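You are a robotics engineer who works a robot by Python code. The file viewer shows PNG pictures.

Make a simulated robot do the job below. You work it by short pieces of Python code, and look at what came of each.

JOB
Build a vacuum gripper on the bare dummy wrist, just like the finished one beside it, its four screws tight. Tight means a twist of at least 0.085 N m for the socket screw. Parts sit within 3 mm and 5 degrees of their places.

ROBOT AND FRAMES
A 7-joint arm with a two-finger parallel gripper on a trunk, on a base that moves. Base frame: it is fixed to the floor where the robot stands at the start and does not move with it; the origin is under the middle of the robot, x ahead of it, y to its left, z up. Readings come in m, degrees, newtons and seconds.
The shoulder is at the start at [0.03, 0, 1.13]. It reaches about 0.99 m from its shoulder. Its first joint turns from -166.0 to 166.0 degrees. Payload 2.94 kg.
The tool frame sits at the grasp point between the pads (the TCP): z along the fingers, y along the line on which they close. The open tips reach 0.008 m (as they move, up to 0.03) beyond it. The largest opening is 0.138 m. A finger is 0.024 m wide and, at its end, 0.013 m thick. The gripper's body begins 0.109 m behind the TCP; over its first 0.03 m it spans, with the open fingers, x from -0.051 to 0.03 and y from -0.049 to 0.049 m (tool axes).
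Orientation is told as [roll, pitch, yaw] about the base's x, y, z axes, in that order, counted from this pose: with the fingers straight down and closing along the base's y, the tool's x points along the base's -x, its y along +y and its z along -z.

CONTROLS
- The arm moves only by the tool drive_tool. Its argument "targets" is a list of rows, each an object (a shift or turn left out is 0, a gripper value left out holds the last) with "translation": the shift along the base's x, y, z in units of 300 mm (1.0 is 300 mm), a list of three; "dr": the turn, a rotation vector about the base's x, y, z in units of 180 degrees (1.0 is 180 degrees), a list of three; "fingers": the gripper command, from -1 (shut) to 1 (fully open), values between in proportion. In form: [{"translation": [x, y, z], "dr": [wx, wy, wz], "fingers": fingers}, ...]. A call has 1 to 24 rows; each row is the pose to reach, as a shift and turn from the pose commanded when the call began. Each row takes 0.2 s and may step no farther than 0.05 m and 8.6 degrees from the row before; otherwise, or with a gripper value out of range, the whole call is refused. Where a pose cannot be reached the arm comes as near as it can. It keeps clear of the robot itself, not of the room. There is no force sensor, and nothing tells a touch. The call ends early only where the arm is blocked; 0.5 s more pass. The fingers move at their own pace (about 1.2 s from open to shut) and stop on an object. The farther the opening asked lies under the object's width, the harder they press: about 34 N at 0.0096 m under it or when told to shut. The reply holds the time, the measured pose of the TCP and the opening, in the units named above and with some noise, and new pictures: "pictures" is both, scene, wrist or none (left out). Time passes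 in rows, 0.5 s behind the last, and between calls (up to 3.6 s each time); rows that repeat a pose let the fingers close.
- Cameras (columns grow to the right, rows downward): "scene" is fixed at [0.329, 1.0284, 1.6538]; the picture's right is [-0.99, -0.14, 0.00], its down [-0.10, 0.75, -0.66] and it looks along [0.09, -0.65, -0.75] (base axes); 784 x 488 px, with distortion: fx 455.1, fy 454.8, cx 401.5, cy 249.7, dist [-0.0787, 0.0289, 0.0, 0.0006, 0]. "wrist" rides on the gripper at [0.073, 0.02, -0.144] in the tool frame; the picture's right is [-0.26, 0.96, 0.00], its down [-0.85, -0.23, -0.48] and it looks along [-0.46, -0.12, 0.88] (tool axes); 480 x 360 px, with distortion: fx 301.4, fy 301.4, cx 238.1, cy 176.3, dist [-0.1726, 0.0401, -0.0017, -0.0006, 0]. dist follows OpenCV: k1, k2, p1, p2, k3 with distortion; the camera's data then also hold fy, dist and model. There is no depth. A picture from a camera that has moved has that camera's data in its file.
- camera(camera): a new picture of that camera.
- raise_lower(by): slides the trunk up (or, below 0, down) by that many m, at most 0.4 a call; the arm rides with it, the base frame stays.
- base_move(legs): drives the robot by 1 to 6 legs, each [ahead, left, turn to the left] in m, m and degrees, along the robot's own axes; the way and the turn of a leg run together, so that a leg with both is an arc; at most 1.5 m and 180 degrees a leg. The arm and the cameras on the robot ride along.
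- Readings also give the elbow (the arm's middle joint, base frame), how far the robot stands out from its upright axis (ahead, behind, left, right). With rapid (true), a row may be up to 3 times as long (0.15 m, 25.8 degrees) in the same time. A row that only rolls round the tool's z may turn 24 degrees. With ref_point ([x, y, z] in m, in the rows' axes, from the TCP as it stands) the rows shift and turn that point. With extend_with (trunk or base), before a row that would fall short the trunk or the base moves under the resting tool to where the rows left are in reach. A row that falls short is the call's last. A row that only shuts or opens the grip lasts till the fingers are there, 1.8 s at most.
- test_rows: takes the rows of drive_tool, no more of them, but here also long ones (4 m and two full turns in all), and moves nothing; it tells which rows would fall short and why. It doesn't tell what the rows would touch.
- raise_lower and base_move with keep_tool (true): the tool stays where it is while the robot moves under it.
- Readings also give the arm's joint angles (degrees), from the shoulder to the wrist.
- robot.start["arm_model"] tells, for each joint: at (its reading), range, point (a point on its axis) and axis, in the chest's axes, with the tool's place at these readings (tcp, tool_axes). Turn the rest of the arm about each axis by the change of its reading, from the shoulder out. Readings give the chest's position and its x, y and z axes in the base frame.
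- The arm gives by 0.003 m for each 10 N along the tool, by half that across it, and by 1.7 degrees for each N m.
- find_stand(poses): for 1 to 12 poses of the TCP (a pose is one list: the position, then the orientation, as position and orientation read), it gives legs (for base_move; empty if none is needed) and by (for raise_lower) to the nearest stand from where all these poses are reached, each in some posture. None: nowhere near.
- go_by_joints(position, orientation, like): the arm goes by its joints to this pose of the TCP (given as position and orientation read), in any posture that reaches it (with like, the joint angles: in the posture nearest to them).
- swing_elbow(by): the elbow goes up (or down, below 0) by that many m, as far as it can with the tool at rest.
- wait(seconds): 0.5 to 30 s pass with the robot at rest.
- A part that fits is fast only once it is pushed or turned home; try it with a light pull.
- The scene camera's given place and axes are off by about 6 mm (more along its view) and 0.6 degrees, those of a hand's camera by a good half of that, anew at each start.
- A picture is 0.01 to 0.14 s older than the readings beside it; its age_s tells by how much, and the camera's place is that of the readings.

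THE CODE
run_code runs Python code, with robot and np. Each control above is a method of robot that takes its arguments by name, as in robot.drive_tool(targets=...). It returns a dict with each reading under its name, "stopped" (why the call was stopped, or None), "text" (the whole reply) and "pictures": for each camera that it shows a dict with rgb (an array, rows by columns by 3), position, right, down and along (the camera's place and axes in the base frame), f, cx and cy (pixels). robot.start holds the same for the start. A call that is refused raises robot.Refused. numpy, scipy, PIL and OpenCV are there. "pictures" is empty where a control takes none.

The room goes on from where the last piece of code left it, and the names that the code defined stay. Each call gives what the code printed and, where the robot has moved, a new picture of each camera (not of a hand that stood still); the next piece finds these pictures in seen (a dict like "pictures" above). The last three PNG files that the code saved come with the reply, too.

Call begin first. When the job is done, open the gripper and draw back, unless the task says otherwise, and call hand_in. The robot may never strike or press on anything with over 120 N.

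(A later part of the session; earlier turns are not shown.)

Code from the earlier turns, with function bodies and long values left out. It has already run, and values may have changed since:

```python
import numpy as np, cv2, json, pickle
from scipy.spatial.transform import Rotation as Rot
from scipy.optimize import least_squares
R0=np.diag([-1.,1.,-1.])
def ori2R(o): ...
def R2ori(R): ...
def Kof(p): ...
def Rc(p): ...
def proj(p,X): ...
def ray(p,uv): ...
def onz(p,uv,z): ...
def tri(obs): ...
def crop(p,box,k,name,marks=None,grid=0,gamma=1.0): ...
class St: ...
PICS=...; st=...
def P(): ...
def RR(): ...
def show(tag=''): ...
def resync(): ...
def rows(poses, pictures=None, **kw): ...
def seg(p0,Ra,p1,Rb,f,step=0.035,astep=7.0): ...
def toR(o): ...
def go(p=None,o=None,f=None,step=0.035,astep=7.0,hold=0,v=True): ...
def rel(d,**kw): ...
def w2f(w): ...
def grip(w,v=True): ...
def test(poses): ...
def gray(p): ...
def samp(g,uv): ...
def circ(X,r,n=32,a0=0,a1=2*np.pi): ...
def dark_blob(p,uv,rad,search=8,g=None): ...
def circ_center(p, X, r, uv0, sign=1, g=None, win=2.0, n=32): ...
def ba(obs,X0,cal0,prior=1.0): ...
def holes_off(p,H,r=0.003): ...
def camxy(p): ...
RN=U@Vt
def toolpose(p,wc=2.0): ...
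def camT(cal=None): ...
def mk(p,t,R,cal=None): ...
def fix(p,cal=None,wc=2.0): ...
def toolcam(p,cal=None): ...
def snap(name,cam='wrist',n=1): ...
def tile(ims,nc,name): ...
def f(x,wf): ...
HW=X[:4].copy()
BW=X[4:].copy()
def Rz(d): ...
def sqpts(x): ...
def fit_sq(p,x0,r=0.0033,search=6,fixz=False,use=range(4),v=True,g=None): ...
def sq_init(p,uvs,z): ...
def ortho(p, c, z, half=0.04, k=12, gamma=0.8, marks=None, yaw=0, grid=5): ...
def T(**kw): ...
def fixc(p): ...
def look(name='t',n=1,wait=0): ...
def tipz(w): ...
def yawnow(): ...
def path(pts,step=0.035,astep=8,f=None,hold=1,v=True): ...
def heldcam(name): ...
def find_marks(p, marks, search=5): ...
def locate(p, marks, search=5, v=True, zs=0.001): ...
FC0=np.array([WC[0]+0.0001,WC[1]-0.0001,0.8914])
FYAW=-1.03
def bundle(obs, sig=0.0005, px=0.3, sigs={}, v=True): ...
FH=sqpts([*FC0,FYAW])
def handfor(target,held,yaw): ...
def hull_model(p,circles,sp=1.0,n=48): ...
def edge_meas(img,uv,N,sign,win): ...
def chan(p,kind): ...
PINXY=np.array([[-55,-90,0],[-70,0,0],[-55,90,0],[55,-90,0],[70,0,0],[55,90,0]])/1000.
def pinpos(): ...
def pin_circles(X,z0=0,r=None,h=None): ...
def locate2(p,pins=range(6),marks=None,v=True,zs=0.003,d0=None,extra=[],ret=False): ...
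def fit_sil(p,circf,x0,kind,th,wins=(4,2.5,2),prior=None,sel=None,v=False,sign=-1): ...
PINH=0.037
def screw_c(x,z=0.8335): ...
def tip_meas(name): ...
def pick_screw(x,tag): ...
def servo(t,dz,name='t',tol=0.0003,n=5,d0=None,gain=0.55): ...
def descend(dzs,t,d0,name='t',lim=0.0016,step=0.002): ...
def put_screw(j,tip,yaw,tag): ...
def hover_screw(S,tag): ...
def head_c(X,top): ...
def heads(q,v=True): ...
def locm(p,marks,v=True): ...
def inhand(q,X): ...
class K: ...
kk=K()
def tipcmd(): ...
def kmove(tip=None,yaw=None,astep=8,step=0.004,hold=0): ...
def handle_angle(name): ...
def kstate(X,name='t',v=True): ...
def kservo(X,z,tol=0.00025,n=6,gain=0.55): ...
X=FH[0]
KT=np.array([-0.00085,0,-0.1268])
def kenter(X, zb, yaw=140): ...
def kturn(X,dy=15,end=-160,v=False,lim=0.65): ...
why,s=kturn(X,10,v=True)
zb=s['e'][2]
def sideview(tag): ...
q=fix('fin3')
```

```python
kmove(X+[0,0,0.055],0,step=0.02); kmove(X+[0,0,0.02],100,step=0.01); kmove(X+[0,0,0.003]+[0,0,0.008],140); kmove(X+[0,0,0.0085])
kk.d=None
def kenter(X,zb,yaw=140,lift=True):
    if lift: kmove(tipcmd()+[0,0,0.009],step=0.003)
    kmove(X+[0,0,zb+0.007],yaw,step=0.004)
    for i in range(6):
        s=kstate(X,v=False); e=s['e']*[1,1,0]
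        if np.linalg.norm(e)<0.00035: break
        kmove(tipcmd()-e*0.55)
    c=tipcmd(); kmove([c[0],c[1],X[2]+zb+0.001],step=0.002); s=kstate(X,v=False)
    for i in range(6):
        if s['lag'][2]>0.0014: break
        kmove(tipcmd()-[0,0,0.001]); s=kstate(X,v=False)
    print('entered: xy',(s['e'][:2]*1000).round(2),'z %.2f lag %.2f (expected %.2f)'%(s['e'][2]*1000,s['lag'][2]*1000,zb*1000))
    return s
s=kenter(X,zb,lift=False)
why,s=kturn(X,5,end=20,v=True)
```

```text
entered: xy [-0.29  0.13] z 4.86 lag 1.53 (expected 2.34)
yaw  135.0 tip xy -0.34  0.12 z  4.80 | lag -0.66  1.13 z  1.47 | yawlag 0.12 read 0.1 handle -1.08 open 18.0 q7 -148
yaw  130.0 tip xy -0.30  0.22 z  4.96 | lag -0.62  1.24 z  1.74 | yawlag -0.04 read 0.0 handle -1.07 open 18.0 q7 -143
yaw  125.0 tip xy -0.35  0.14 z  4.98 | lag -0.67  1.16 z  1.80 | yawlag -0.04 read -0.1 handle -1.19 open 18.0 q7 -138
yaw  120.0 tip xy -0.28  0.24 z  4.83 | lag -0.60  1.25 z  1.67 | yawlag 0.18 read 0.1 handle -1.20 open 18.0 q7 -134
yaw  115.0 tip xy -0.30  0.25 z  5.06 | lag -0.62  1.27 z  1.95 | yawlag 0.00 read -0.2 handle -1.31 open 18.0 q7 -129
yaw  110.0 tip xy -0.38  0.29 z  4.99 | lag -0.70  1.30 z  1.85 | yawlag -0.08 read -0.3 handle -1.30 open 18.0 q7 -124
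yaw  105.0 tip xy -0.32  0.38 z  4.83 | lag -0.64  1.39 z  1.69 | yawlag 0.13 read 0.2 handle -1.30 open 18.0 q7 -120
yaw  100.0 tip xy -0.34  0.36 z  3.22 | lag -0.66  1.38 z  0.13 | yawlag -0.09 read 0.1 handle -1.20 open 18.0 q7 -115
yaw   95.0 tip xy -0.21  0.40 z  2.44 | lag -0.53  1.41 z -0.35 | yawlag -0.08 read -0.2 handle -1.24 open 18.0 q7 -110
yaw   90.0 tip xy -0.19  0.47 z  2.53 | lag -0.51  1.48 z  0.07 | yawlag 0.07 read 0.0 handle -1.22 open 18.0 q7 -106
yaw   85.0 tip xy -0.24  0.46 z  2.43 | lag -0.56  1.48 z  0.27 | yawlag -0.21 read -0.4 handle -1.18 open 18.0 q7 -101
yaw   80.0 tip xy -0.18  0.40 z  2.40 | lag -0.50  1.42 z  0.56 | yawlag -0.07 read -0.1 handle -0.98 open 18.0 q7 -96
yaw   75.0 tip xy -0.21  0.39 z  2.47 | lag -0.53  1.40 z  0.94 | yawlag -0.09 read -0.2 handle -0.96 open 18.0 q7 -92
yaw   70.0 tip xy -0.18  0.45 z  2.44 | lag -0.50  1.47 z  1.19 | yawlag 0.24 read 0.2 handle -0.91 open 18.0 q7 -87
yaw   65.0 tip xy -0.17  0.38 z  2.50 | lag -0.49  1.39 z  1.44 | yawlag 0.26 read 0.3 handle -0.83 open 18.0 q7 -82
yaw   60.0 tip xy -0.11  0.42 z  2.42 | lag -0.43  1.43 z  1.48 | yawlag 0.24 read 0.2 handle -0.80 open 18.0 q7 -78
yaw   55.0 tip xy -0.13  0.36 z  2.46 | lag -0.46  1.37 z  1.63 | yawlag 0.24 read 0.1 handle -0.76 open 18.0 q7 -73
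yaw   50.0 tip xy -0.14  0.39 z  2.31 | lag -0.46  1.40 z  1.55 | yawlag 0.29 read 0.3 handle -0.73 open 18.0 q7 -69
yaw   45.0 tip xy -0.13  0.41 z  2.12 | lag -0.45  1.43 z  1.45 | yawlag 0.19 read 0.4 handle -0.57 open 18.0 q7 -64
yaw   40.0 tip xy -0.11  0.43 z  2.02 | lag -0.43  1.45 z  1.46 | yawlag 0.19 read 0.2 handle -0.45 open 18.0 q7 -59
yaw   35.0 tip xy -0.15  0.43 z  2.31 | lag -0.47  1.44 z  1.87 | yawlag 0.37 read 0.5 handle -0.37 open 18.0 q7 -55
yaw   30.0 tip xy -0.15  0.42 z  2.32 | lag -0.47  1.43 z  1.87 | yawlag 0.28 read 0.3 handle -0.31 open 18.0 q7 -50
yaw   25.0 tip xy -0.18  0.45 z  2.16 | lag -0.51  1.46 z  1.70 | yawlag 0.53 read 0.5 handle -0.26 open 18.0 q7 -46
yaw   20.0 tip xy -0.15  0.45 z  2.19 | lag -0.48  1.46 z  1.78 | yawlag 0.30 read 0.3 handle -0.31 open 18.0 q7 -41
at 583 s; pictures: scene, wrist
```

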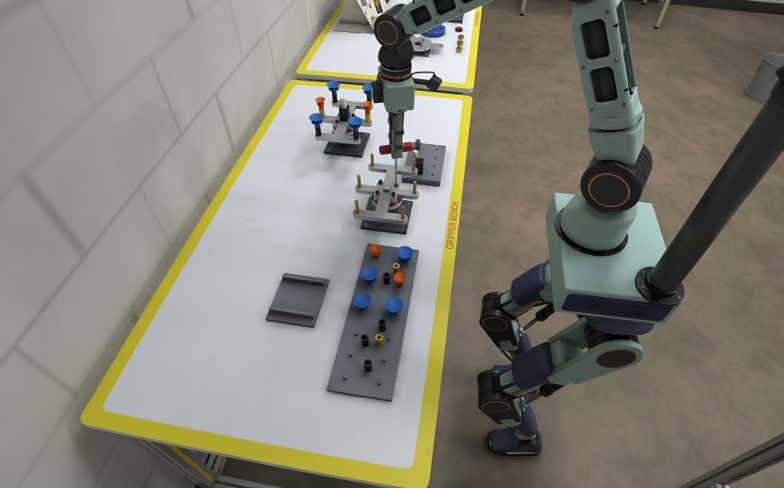

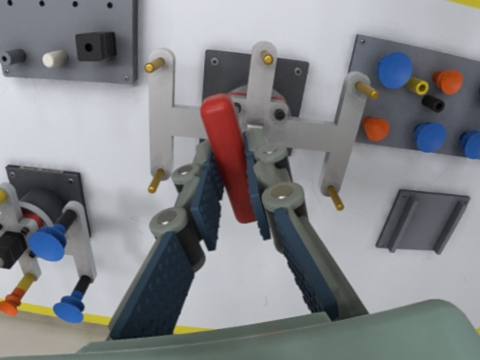

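```python
why,s=kturn(X,4,end=-40,v=True,lim=0.7)
```

```text
yaw   16.0 tip xy -0.27  0.52 z  2.13 | lag -0.59  1.54 z  1.73 | yawlag 0.21 read 0.3 handle -0.07 open 18.0 q7 -37
yaw   12.0 tip xy -0.19  0.50 z  2.07 | lag -0.51  1.51 z  1.70 | yawlag 0.27 read 0.4 handle -0.06 open 18.0 q7 -33
yaw    8.0 tip xy -0.17  0.49 z  2.19 | lag -0.49  1.51 z  1.86 | yawlag 0.21 read 0.3 handle -0.13 open 18.0 q7 -29
yaw    4.0 tip xy -0.21  0.51 z  2.06 | lag -0.53  1.52 z  1.72 | yawlag 0.30 read 0.4 handle -0.06 open 18.0 q7 -26
yaw    0.0 tip xy -0.20  0.50 z  2.07 | lag -0.52  1.52 z  1.77 | yawlag 0.77 read 0.7 handle 0.02 open 18.0 q7 -22
at 585 s; pictures: scene, wrist
```

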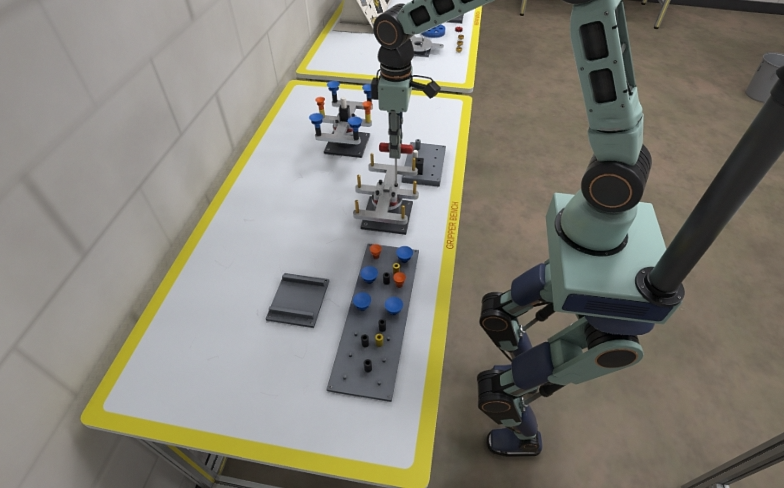

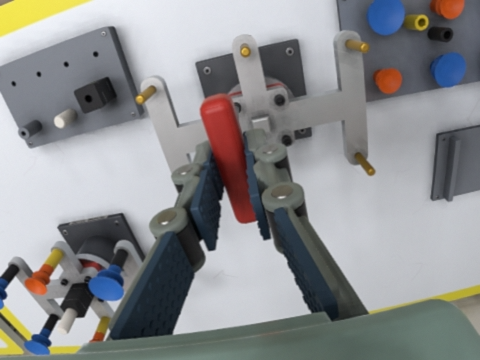

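```python
for i in range(5):
    kmove(None,kk.yaw-1); s=kstate(X)
    if s['yawlag']>1.1 or s['open']>0.0183: break
```

```text
yaw   -1.0 tip xy -0.15  0.51 z  1.87 | lag -0.47  1.52 z  1.57 | yawlag 0.49 read 0.6 handle 0.15 open 18.0 q7 -21
yaw   -2.0 tip xy -0.20  0.55 z  2.07 | lag -0.53  1.57 z  1.77 | yawlag 0.16 read 0.3 handle 0.17 open 18.0 q7 -20
yaw   -3.0 tip xy -0.18  0.47 z  2.13 | lag -0.51  1.49 z  1.83 | yawlag 0.36 read 0.5 handle 0.12 open 18.0 q7 -19
yaw   -4.0 tip xy -0.21  0.48 z  2.14 | lag -0.53  1.50 z  1.84 | yawlag 0.23 read 0.3 handle 0.12 open 18.0 q7 -18
yaw   -5.0 tip xy -0.22  0.51 z  2.03 | lag -0.54  1.53 z  1.73 | yawlag 0.16 read 0.4 handle 0.01 open 18.0 q7 -17
at 588 s; pictures: scene, wrist
```

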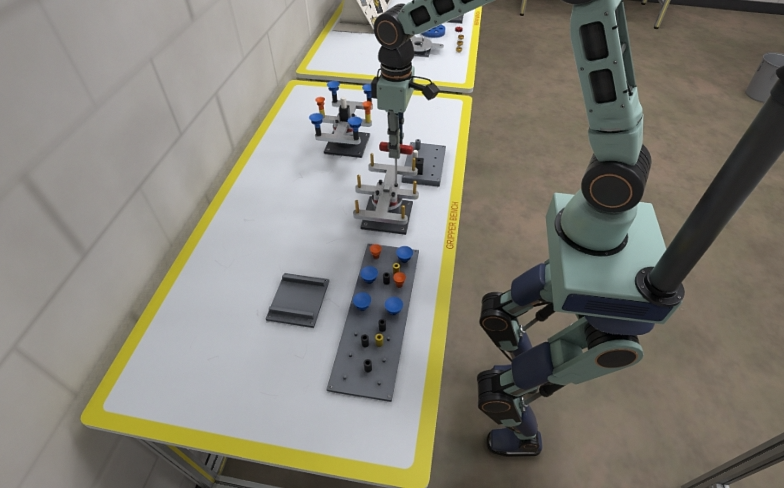

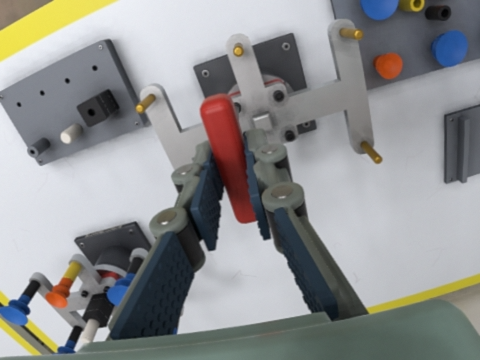

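```python
L=[]
for i in range(30):
    kmove(None,kk.yaw-3); s=kstate(X,v=False); L.append((kk.yaw,s['yawlag'],s['e'][2]*1000,s['open']*1000,s['ha']))
    if s['yawlag']>1.1 or s['open']>0.0183: break
print(np.array(L).round(2)); print(np.mean(L,0))
```

```text
[[ -8.     0.13   2.08  18.    -0.04]
 [-11.     0.25   2.06  18.     0.13]
 [-14.     0.17   1.95  18.    -0.02]
 [-17.     0.46   1.93  18.     0.13]
 [-20.     0.18   2.01  18.     0.25]
 [-23.     0.33   2.05  18.    -0.12]
 [-26.     0.41   2.15  18.    -0.21]
 [-29.     0.42   2.08  18.    -0.01]
 [-32.     0.13   1.8   18.     0.11]
 [-35.     0.22   2.02  18.    -0.26]
 [-38.     0.38   1.86  18.    -0.6 ]
 [-41.     0.41   1.84  18.    -0.25]
 [-44.     0.47   1.87  18.    -0.09]
 [-47.     0.47   1.74  18.    -0.12]
 [-50.     0.48   2.06  18.    -0.41]
 [-53.    -0.03   1.77  18.    -0.45]
 [-56.     0.26   1.31  18.    -0.47]
 [-59.     0.23   1.72  18.    -0.61]
 [-62.     0.41   2.15  18.    -0.64]
 [-65.    -0.04   2.44  18.    -0.64]
 [-68.     0.21   2.21  18.    -0.59]
 [-71.    -0.14   2.6   18.    -0.82]
 [-74.     0.15   2.51  18.    -0.81]
 [-77.    -0.15   2.57  18.    -0.67]
 [-80.    -0.26   2.22  18.    -0.68]
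 [-83.    -0.19   2.29  18.    -0.68]
 [-86.     0.16   2.33  18.    -0.64]
 [-89.    -0.28   2.44  18.    -0.71]
 [-92.     0.07   2.29  18.    -0.64]
 [-95.     0.06   2.51  18.    -0.53]]
[-51.5      0.1792   2.0945  18.      -0.3702]
at 603 s; pictures: scene, wrist
```

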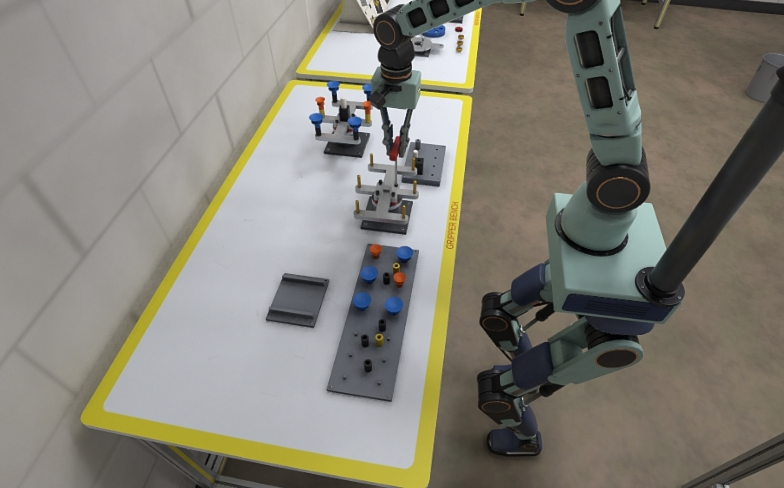

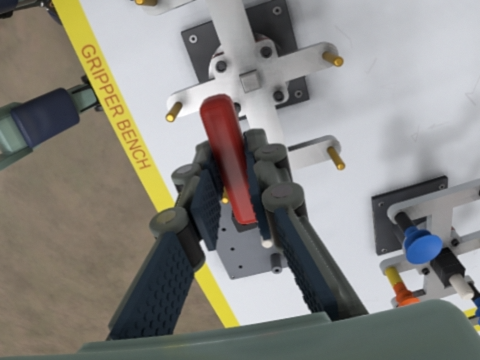

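```python
AM=robot.start['arm_model']
def fk(q):
    T=np.eye(4)
    for a,a0,pt,ax in zip(q,AM['at'],AM['point'],AM['axis']):
        ax=np.array(ax)/np.linalg.norm(ax); R=Rot.from_rotvec(ax*np.radians(a-a0)).as_matrix(); M=np.eye(4); M[:3,:3]=R; M[:3,3]=np.array(pt)-R@np.array(pt); T=T@M
    return T[:3,:3]@np.array(AM['tcp'])+T[:3,3], T[:3,:3]@np.array(AM['tool_axes']).T
def probe(tag='t'):
    s=kstate(X,tag,v=False); p_,R_=fk(st.r['joint angles']); Rch=np.array(st.r['chest axes']).T
    fy=(R2ori(Rch@R_)[2]-kk.yaw+180)%360-180
    pc=PICS[tag]; cy=(R2ori(Rc(pc).T@RN)[2]-kk.yaw+180)%360-180
    zfk=(Rch@p_+st.r['chest position']-st.C)[2]*1000
    print('yaw %.1f true-cmd %.2f fk-cmd %.2f true-fk %.2f campose %.2f | z %.2f lagz %.2f fkz %.2f lagxy %s'%(kk.yaw,s['yawlag'],fy,s['yawlag']-fy,cy,s['e'][2]*1000,s['lag'][2]*1000,zfk,(s['lag'][:2]*1000).round(1)))
    return s,fy
probe()
for dy in [-1]*4+[0.5]*4+[-0.5]*8:
    kmove(None,kk.yaw+dy); probe()
```

```text
yaw -95.0 true-cmd 0.07 fk-cmd 0.96 true-fk -0.89 campose 0.94 | z 2.46 lagz 2.16 fkz 1.30 lagxy [-0.6  1.8]
yaw -96.0 true-cmd -0.52 fk-cmd 0.39 true-fk -0.92 campose 0.51 | z 2.32 lagz 2.02 fkz 1.88 lagxy [-0.5  1.7]
yaw -97.0 true-cmd -0.40 fk-cmd 0.51 true-fk -0.91 campose 0.50 | z 2.22 lagz 1.92 fkz 1.70 lagxy [-0.5  1.6]
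yaw -98.0 true-cmd -0.81 fk-cmd 0.20 true-fk -1.00 campose 0.16 | z 2.14 lagz 1.84 fkz 2.37 lagxy [-0.5  1.7]
yaw -99.0 true-cmd -0.84 fk-cmd 0.19 true-fk -1.03 campose 0.19 | z 2.26 lagz 1.96 fkz 1.36 lagxy [-0.4  1.7]
yaw -98.5 true-cmd -1.51 fk-cmd -0.45 true-fk -1.06 campose -0.37 | z 2.14 lagz 1.84 fkz 1.80 lagxy [-0.4  1.8]
yaw -98.0 true-cmd -1.78 fk-cmd -0.63 true-fk -1.15 campose -0.67 | z 2.28 lagz 1.98 fkz 1.56 lagxy [-0.4  1.7]
yaw -97.5 true-cmd -1.50 fk-cmd -0.38 true-fk -1.12 campose -0.36 | z 2.18 lagz 1.88 fkz 1.93 lagxy [-0.3  1.7]
yaw -97.0 true-cmd -1.77 fk-cmd -0.65 true-fk -1.12 campose -0.58 | z 2.17 lagz 1.87 fkz 1.59 lagxy [-0.4  1.6]
yaw -97.5 true-cmd -1.04 fk-cmd -0.03 true-fk -1.01 campose 0.04 | z 2.40 lagz 2.10 fkz 1.98 lagxy [-0.3  1.7]
yaw -98.0 true-cmd -0.94 fk-cmd 0.24 true-fk -1.18 campose 0.12 | z 2.15 lagz 1.85 fkz 1.96 lagxy [-0.3  1.7]
yaw -98.5 true-cmd -0.95 fk-cmd 0.11 true-fk -1.06 campose 0.02 | z 2.07 lagz 1.77 fkz 1.72 lagxy [-0.3  1.7]
yaw -99.0 true-cmd -1.02 fk-cmd 0.07 true-fk -1.09 campose 0.05 | z 2.10 lagz 1.80 fkz 2.22 lagxy [-0.3  1.8]
yaw -99.5 true-cmd -1.06 fk-cmd 0.02 true-fk -1.08 campose 0.00 | z 2.03 lagz 1.73 fkz 1.78 lagxy [-0.3  1.8]
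yaw -100.0 true-cmd -1.21 fk-cmd -0.15 true-fk -1.06 campose -0.13 | z 2.16 lagz 1.86 fkz 1.52 lagxy [-0.3  1.8]
yaw -100.5 true-cmd -1.18 fk-cmd 0.01 true-fk -1.19 campose -0.03 | z 2.32 lagz 2.02 fkz 2.18 lagxy [-0.3  1.8]
yaw -101.0 true-cmd -1.10 fk-cmd -0.10 true-fk -1.00 campose -0.05 | z 2.35 lagz 2.05 fkz 1.92 lagxy [-0.3  1.8]
at 610 s; pictures: scene, wrist
```

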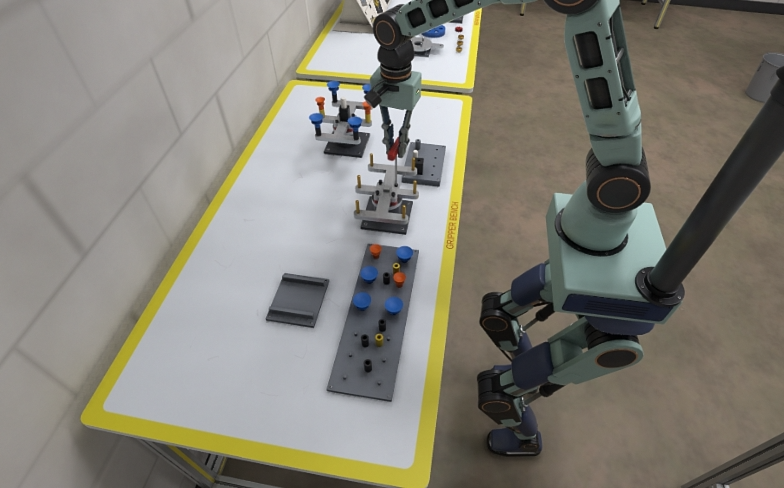

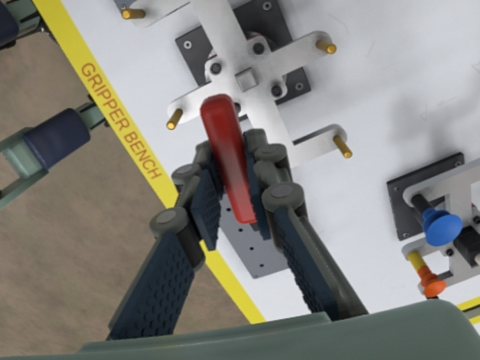

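```python
p=look('dbg',n=2)
ya,qa=locate2(p,pins=[],ret=True)
yb,qb=locate2(p,marks=[],ret=True)
yc,qc=locate2(p,ret=True)
M=np.vstack([proj(qa,hull_model(qa,pin_circles(x),2)[0]) for x in pinpos()]+[proj(qa,BW)])
crop(p,(140,0,380,200),6,'a.png',marks=M)
```

```text
loc2 bolts 2 sil 0 d mm [0.   0.92 1.61] deg [0.01 0.   0.05] medres 0.10
loc2 bolts 0 sil 4 d mm [-0.18  2.    2.05] deg [ 0.   -0.01 -1.09] medres 0.30
loc2 bolts 2 sil 4 d mm [-0.16  1.95  2.08] deg [ 0.03  0.   -1.09] medres 0.31
at 610 s; pictures: a.png
```

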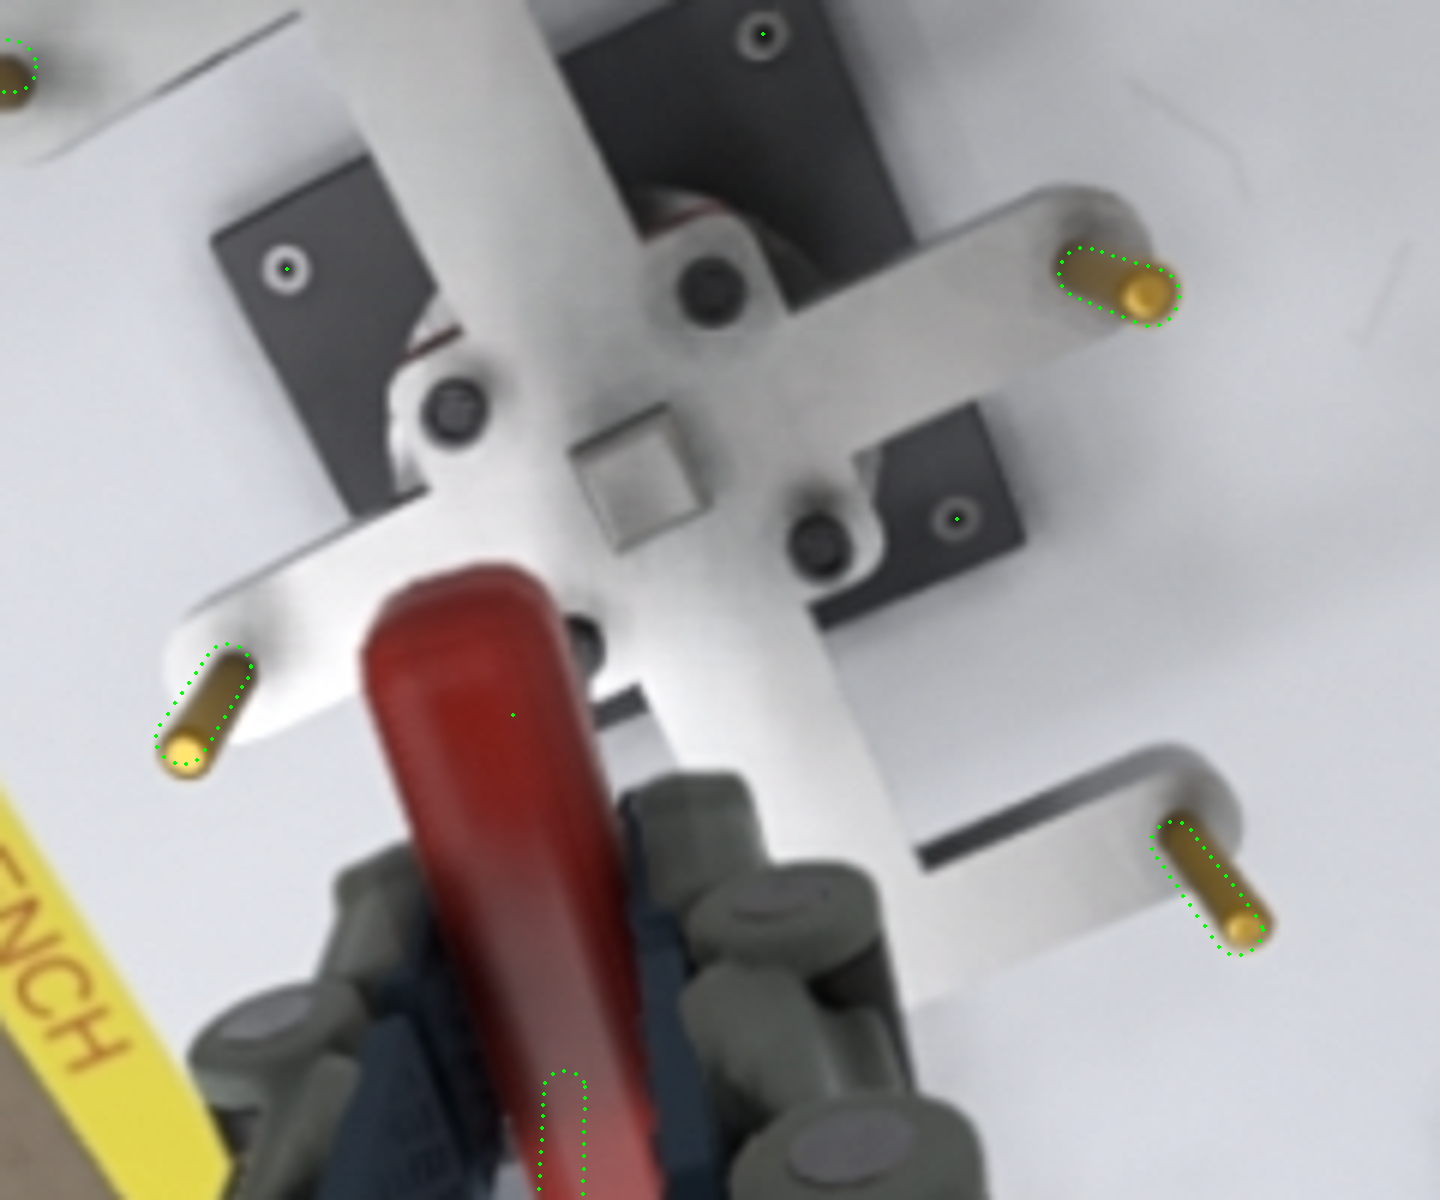

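```python
def fklag():
    p_,R_=fk(st.r['joint angles']); Rch=np.array(st.r['chest axes']).T
    return (R2ori(Rch@R_)[2]-kk.yaw+180)%360-180
def rdlag(): return (st.r['orientation'][2]-kk.yaw+180)%360-180
def both(tag='t',v=True):
    p=look(tag); ya,qa=locate2(p,pins=[],ret=True,v=False); yb,qb=locate2(p,marks=[],ret=True,v=False,d0=ya[:3])
    ta=qa['t']+qa['Rt']@R0@KT; tb=qb['t']+qb['Rt']@R0@KT
    fr=R2ori(qa['Rt'])[2]-R2ori(qb['Rt'])[2]
    if v: print('yaw %.1f fk %.2f read %.1f | tip/base'%(kk.yaw,fklag(),rdlag()),((ta-X)*1000).round(2),'tip/frame',((tb-X)*1000).round(2),'cmd',((tipcmd()-X)*1000).round(2),'frame rot %.2f'%fr,st.r['opening'])
    return ta,tb,fr
both()
kmove(tipcmd()+[-0.0002,0.0008,0]); both()
for i in range(24):
    kmove(None,kk.yaw-3); both()
    if fklag()>0.55: break
```

```text
yaw -101.0 fk -0.10 read 0.0 | tip/base [ 0.18 -0.29  1.92] tip/frame [-0.03  0.74  2.2 ] cmd [ 0.32 -1.01  0.3 ] frame rot 1.12 0.018
yaw -101.0 fk -0.31 read -0.3 | tip/base [ 0.25 -0.28  2.18] tip/frame [-0.01  0.77  2.26] cmd [ 0.12 -0.21  0.3 ] frame rot 1.25 0.018
yaw -104.0 fk 0.25 read 0.3 | tip/base [ 0.33 -0.22  2.04] tip/frame [0.02 0.8  2.26] cmd [ 0.12 -0.21  0.3 ] frame rot 1.16 0.018
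yaw -107.0 fk -0.00 read 0.0 | tip/base [ 0.2  -0.31  2.15] tip/frame [-0.06  0.84  2.24] cmd [ 0.12 -0.21  0.3 ] frame rot 1.18 0.018
yaw -110.0 fk 0.24 read 0.2 | tip/base [ 0.35 -0.34  1.82] tip/frame [0.04 0.72 2.37] cmd [ 0.12 -0.21  0.3 ] frame rot 1.12 0.018
yaw -113.0 fk -0.02 read 0.1 | tip/base [-0.07 -0.25  1.77] tip/frame [0.05 0.73 2.4 ] cmd [ 0.12 -0.21  0.3 ] frame rot 1.19 0.018
yaw -116.0 fk -0.02 read -0.1 | tip/base [ 0.24 -0.19  1.73] tip/frame [0.06 0.67 2.22] cmd [ 0.12 -0.21  0.3 ] frame rot 1.15 0.018
yaw -119.0 fk -0.07 read -0.1 | tip/base [ 0.25 -0.19  2.02] tip/frame [0.1  0.67 2.26] cmd [ 0.12 -0.21  0.3 ] frame rot 1.25 0.018
yaw -122.0 fk 0.08 read 0.1 | tip/base [-0.   -0.33  1.64] tip/frame [0.16 0.69 2.23] cmd [ 0.12 -0.21  0.3 ] frame rot 1.19 0.018
yaw -125.0 fk -0.04 read -0.2 | tip/base [ 0.06 -0.28  1.9 ] tip/frame [0.19 0.71 2.22] cmd [ 0.12 -0.21  0.3 ] frame rot 1.19 0.018
yaw -128.0 fk -0.06 read -0.2 | tip/base [-0.16 -0.34  1.5 ] tip/frame [0.15 0.68 2.2 ] cmd [ 0.12 -0.21  0.3 ] frame rot 1.23 0.018
yaw -131.0 fk -0.08 read 0.0 | tip/base [-0.04 -0.34  1.94] tip/frame [0.06 0.53 2.13] cmd [ 0.12 -0.21  0.3 ] frame rot 1.27 0.018
yaw -134.0 fk -0.04 read 0.0 | tip/base [-0.14 -0.43  1.74] tip/frame [0.13 0.48 2.34] cmd [ 0.12 -0.21  0.3 ] frame rot 1.32 0.018
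yaw -137.0 fk 0.31 read 0.2 | tip/base [ 0.16 -0.41  1.72] tip/frame [0.04 0.46 2.31] cmd [ 0.12 -0.21  0.3 ] frame rot 1.20 0.018
yaw -140.0 fk 0.76 read 0.9 | tip/base [-0.11 -0.47  1.67] tip/frame [0.09 0.45 2.47] cmd [ 0.12 -0.21  0.3 ] frame rot 1.31 0.018
at 618 s; pictures: scene, wrist
```

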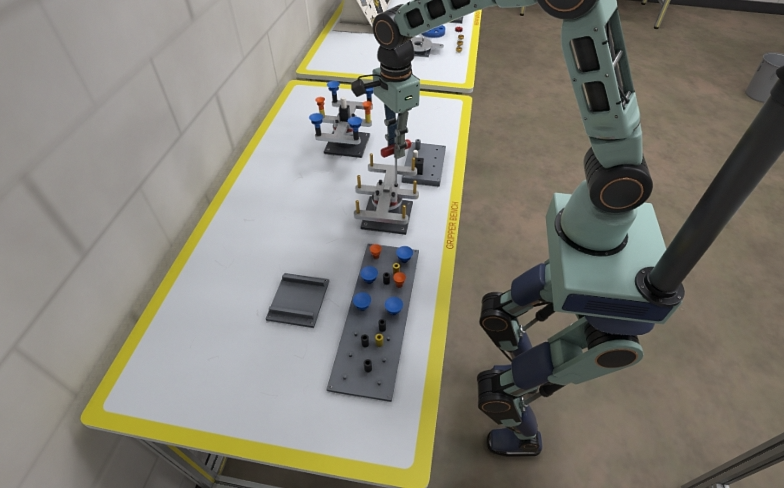

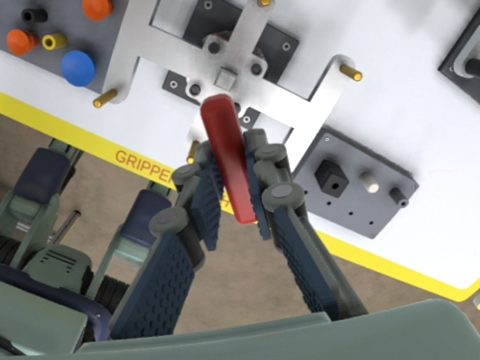

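```python
kmove(None,kk.yaw+2.0); both()
kmove(tipcmd()+[0,0,0.012],step=0.003); both()
def frame_pose(q,v=True):
    img=chan(q,'gold'); x=np.zeros(4)
    def pp(x): return PINXY@Rz(FYAW+x[3]).T+FC0+x[:3]
    for win in (4,2.5,2):
        E=[]
        for i,c in enumerate(pp(x)):
            u=proj(q,c+[0,0,PINH])[0]
            if not(0<u[0]<480 and 0<u[1]<330): continue
            Xs,N=hull_model(q,pin_circles(c)); m,s=edge_meas(img,proj(q,Xs),N,-1,win); k=s>8
            if k.sum()>8: E.append((i,Xs[k]-c,N[k],m[k]))
        s=least_squares(lambda x:np.concatenate([((proj(q,dX+pp(x)[i])-m)*N).sum(1)/0.5 for i,dX,N,m in E]+[[x[2]/0.0005]]),x,x_scale=[.001,.001,.001,1],loss='cauchy'); x=s.x
    if v: print('frame shift mm',(x[:3]*1000).round(2),'rot %.2f'%x[3],'pins',len(E))
    return x
for n in ['w8','k5','kh0','kh1']:
    y,q=locate2(fixc(n),pins=[],ret=True); frame_pose(q)
kmove([FC0[0],FC0[1],0.95],-60,step=0.012); kmove([0.52,0.13,0.945],-1,step=0.012,hold=1)
p=look('kf1',n=2); y,q=locate2(p,pins=[],ret=True); frame_pose(q)
kmove([0.56,0.16,0.945],-1,step=0.012,hold=1)
p=look('kf2',n=2); y,q=locate2(p,pins=[],ret=True); frame_pose(q)
ortho(q,FC0,0.901,0.04,12,gamma=0.6,marks=HW).save('a.png')
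```

```text
yaw -138.0 fk 0.01 read 0.0 | tip/base [ 0.03 -0.53  1.81] tip/frame [0.06 0.48 2.21] cmd [ 0.12 -0.21  0.3 ] frame rot 1.34 0.018
yaw -138.0 fk 0.11 read 0.2 | tip/base [-0.32 -0.55  1.93] tip/frame [0.1  0.54 2.22] cmd [ 0.12 -0.21 12.3 ] frame rot 1.29 0.018
loc2 bolts 4 sil 0 d mm [-0.01  0.71 -0.41] deg [0.02 0.01 0.08] medres 0.17
frame shift mm [0.03 0.1  0.5 ] rot -0.04 pins 3
loc2 bolts 3 sil 0 d mm [-0.23  0.56 -0.41] deg [ 0.   -0.01  0.09] medres 0.15
frame shift mm [-0.15  0.05 -0.03] rot 0.03 pins 4
loc2 bolts 2 sil 0 d mm [2.71 0.29 7.  ] deg [0.   0.   0.01] medres 0.07
frame shift mm [ 2.13 -1.17  9.06] rot -0.07 pins 4
loc2 bolts 2 sil 0 d mm [-0.62  0.78 -1.32] deg [-0.02 -0.   -0.06] medres 0.13
frame shift mm [-0.1  -0.35  0.67] rot 0.07 pins 4
loc2 bolts 3 sil 0 d mm [ 1.66  0.97 -1.09] deg [-0.   -0.01 -0.05] medres 0.23
frame shift mm [-0.04 -0.1  -0.93] rot 1.31 pins 4
loc2 bolts 2 sil 0 d mm [ 1.7   0.9  -1.52] deg [ 0.01 -0.01 -0.06] medres 0.15
frame shift mm [-0.25 -0.25 -0.04] rot 1.31 pins 3
at 626 s; pictures: scene, wrist, a.png
```

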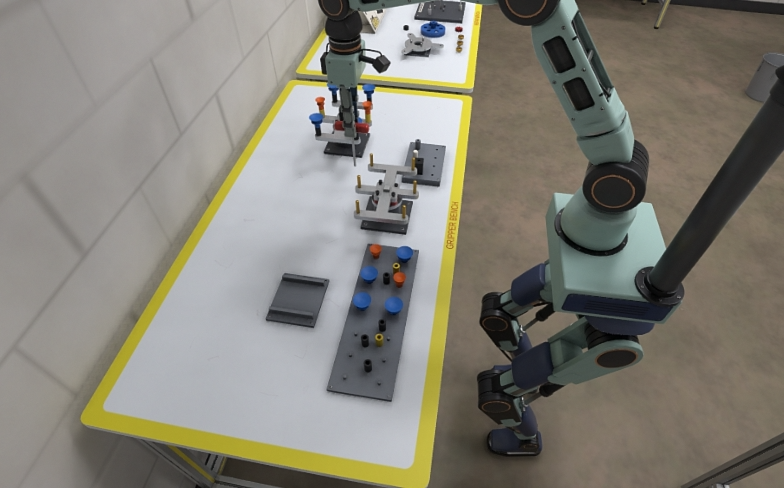

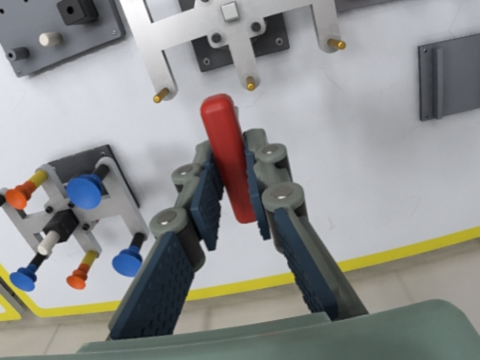

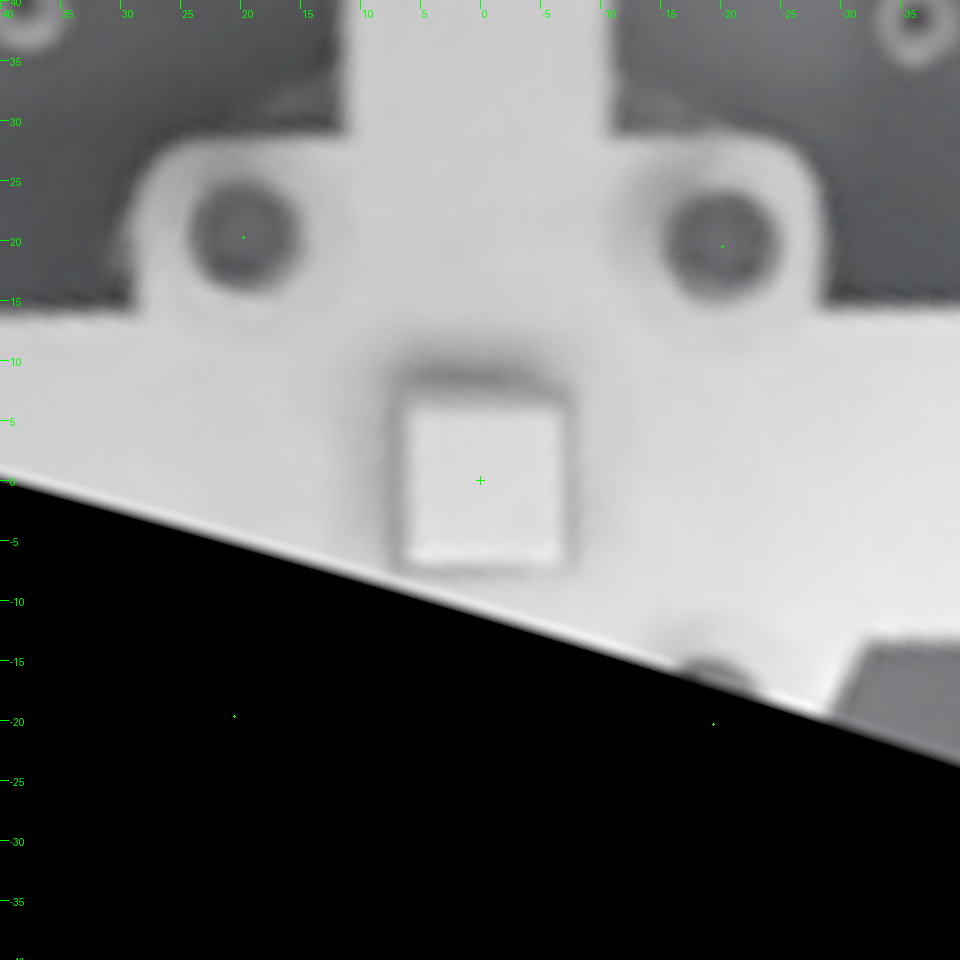

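```python
show()
tile([crop(PICS[n],(190,85,280,235),5,None,grid=10) for n in ['k5','kh1','kf2']],3,'a.png')
kmove([0.61,0.17,0.95],-90,step=0.025); kmove([0.63,0.15,0.835],step=0.02,hold=1)
p=look('kh2',n=3); y,q=locate2(p,pins=[],ret=True); frame_pose(q); heads(q)
u=proj(q,FC0)[0]; crop(q,(u[0]-45,u[1]-40,u[0]+55,u[1]+45),12,'b.png',gamma=0.7)
snap('ks2','scene',n=2); crop(PICS['ks2'],(300,120,430,240),8,'c.png')
```

```text
pos [0.5626, 0.1606, 1.069] ori [-0.1, -0.1, -1.2] open 0.018 err mm [ 1.8  0.6 -2.8] deg [-0.1 -0.1 -0.2] q [16.0, 32.0, -2.2, 75.7, 1.1, 72.2, -17.0] chest 1.129 
loc2 bolts 2 sil 0 d mm [ 2.06  1.15 -1.79] deg [ 0.02 -0.01  0.02] medres 0.08
frame shift mm [-0.12 -0.14  0.39] rot 1.21 pins 4
head tops above frame mm [ 5.3  10.29 10.28 10.15]
at 631 s; pictures: scene, wrist, a.png, b.png, c.png
```

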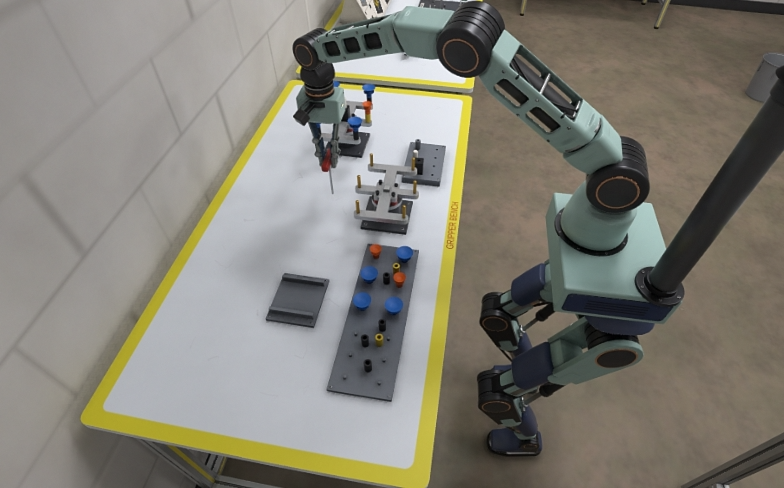

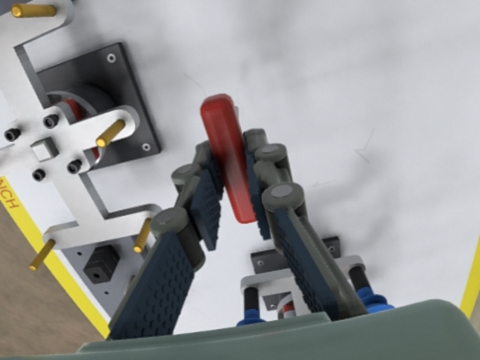

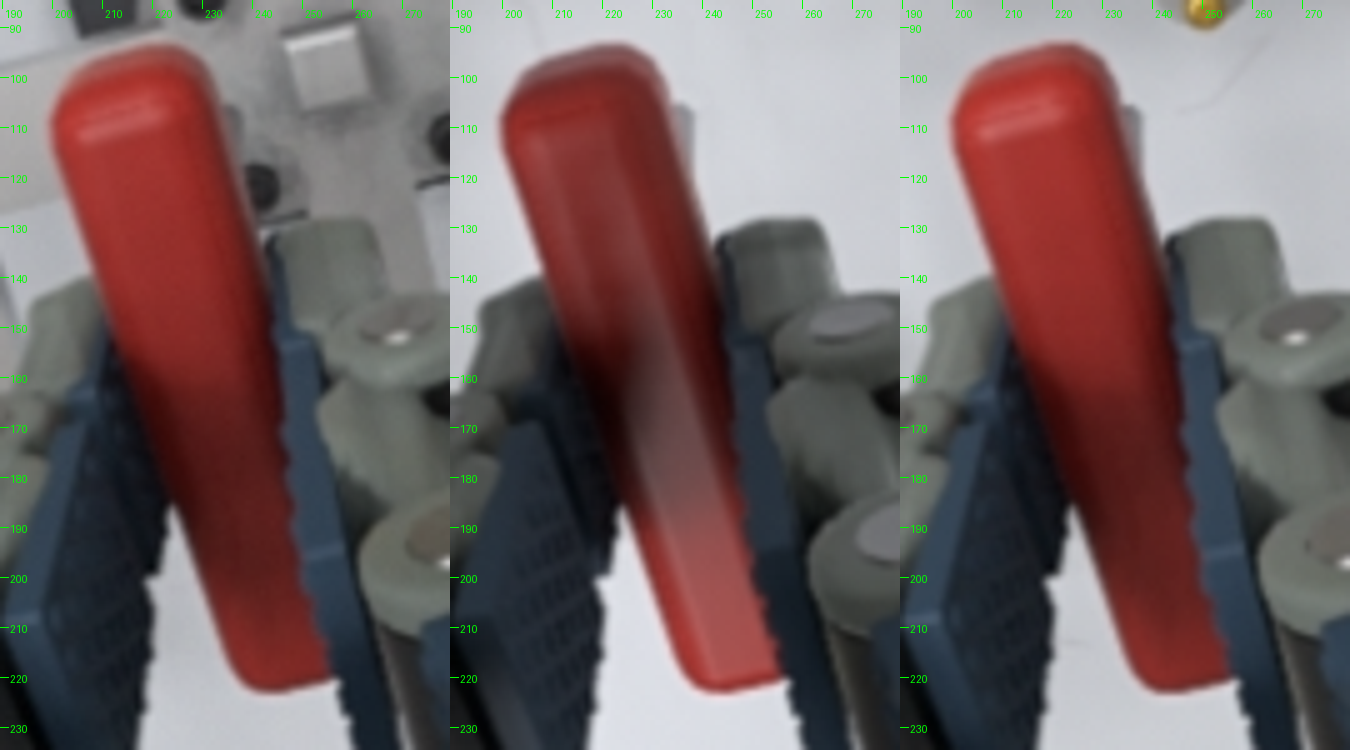

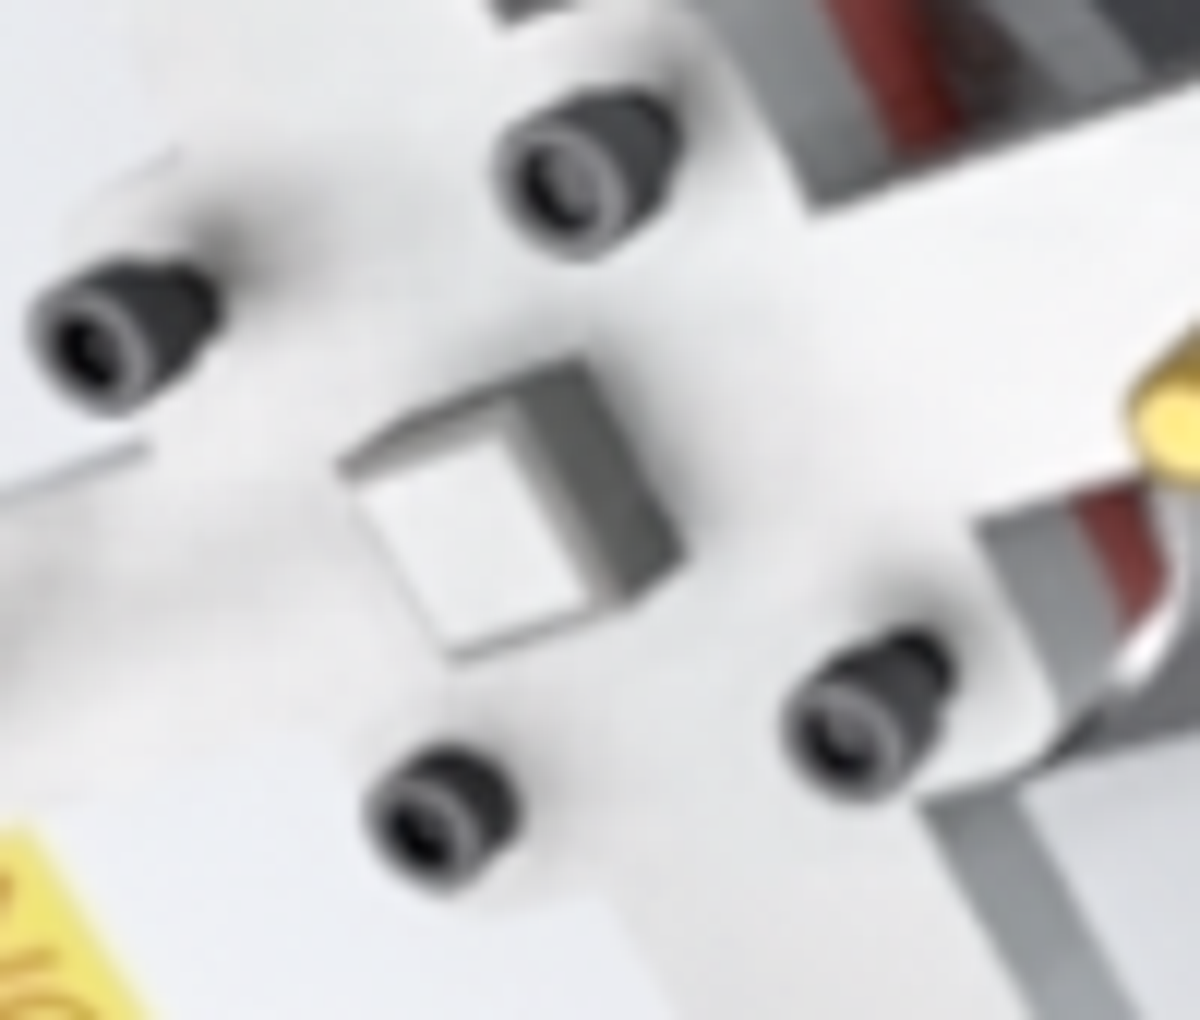

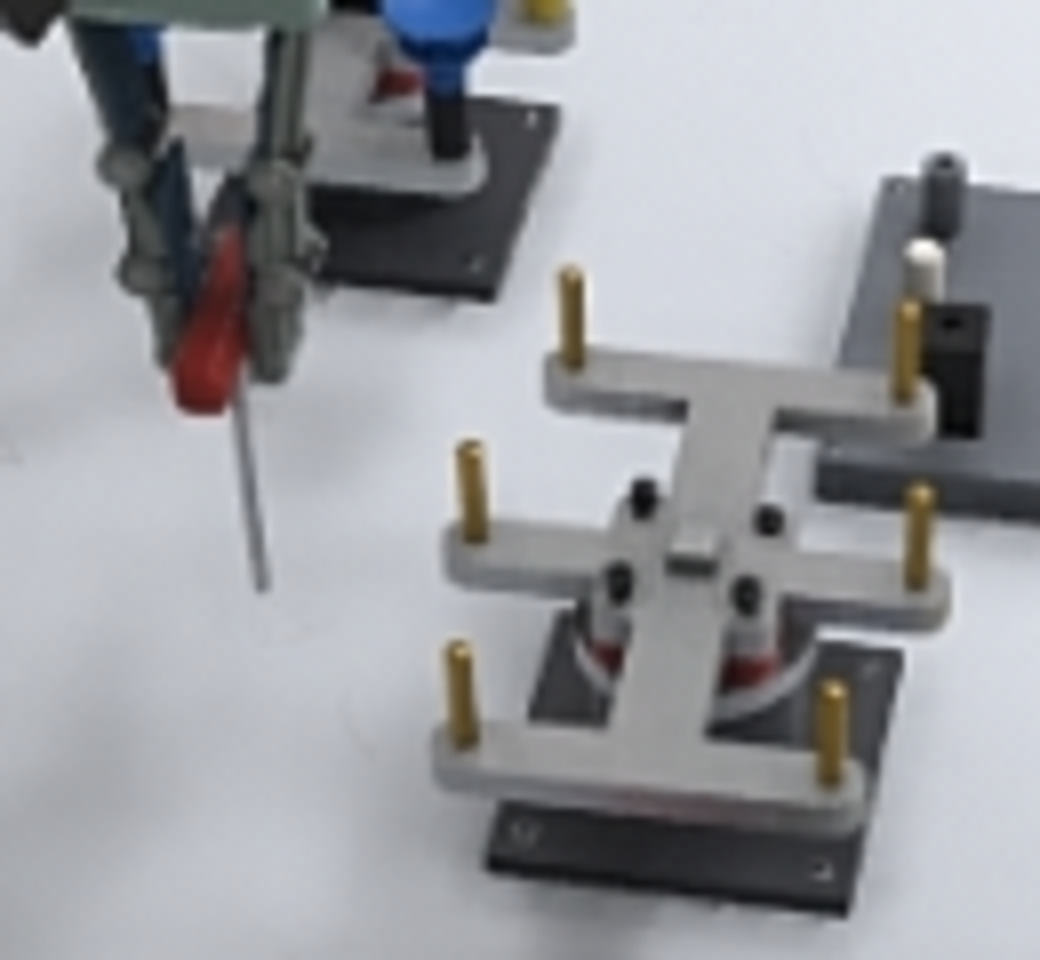

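```python
st.C=st.C+np.array([0.0018,0.0008,-0.0015])
FYAW0=-1.03; FC00=FC0.copy()
FYAW=FYAW0+1.28; FC0=FC00+[-0.00012,-0.00015,0]
kmove([0.61,0.17,0.95],step=0.025); kmove([0.50,0.20,0.945],-128,step=0.02)
p=look('kf3',n=2); y,q=locate2(p,ret=True)
ortho(q,FC00,0.8965,0.035,14,gamma=0.6,marks=HW).save('a.png')
X=FH[0]+[0.0002,-0.0004,0]
kmove(X+[0,0,0.02],step=0.012); kk.d=None
s=kenter(X,0.0023,yaw=-128,lift=False)
```

```text
loc2 bolts 3 sil 4 d mm [-0.78  0.16  0.5 ] deg [-0.01 -0.    0.  ] medres 0.47
entered: xy [0.29 0.58] z 2.32 lag 2.02 (expected 2.30)
at 639 s; pictures: scene, wrist, a.png
```

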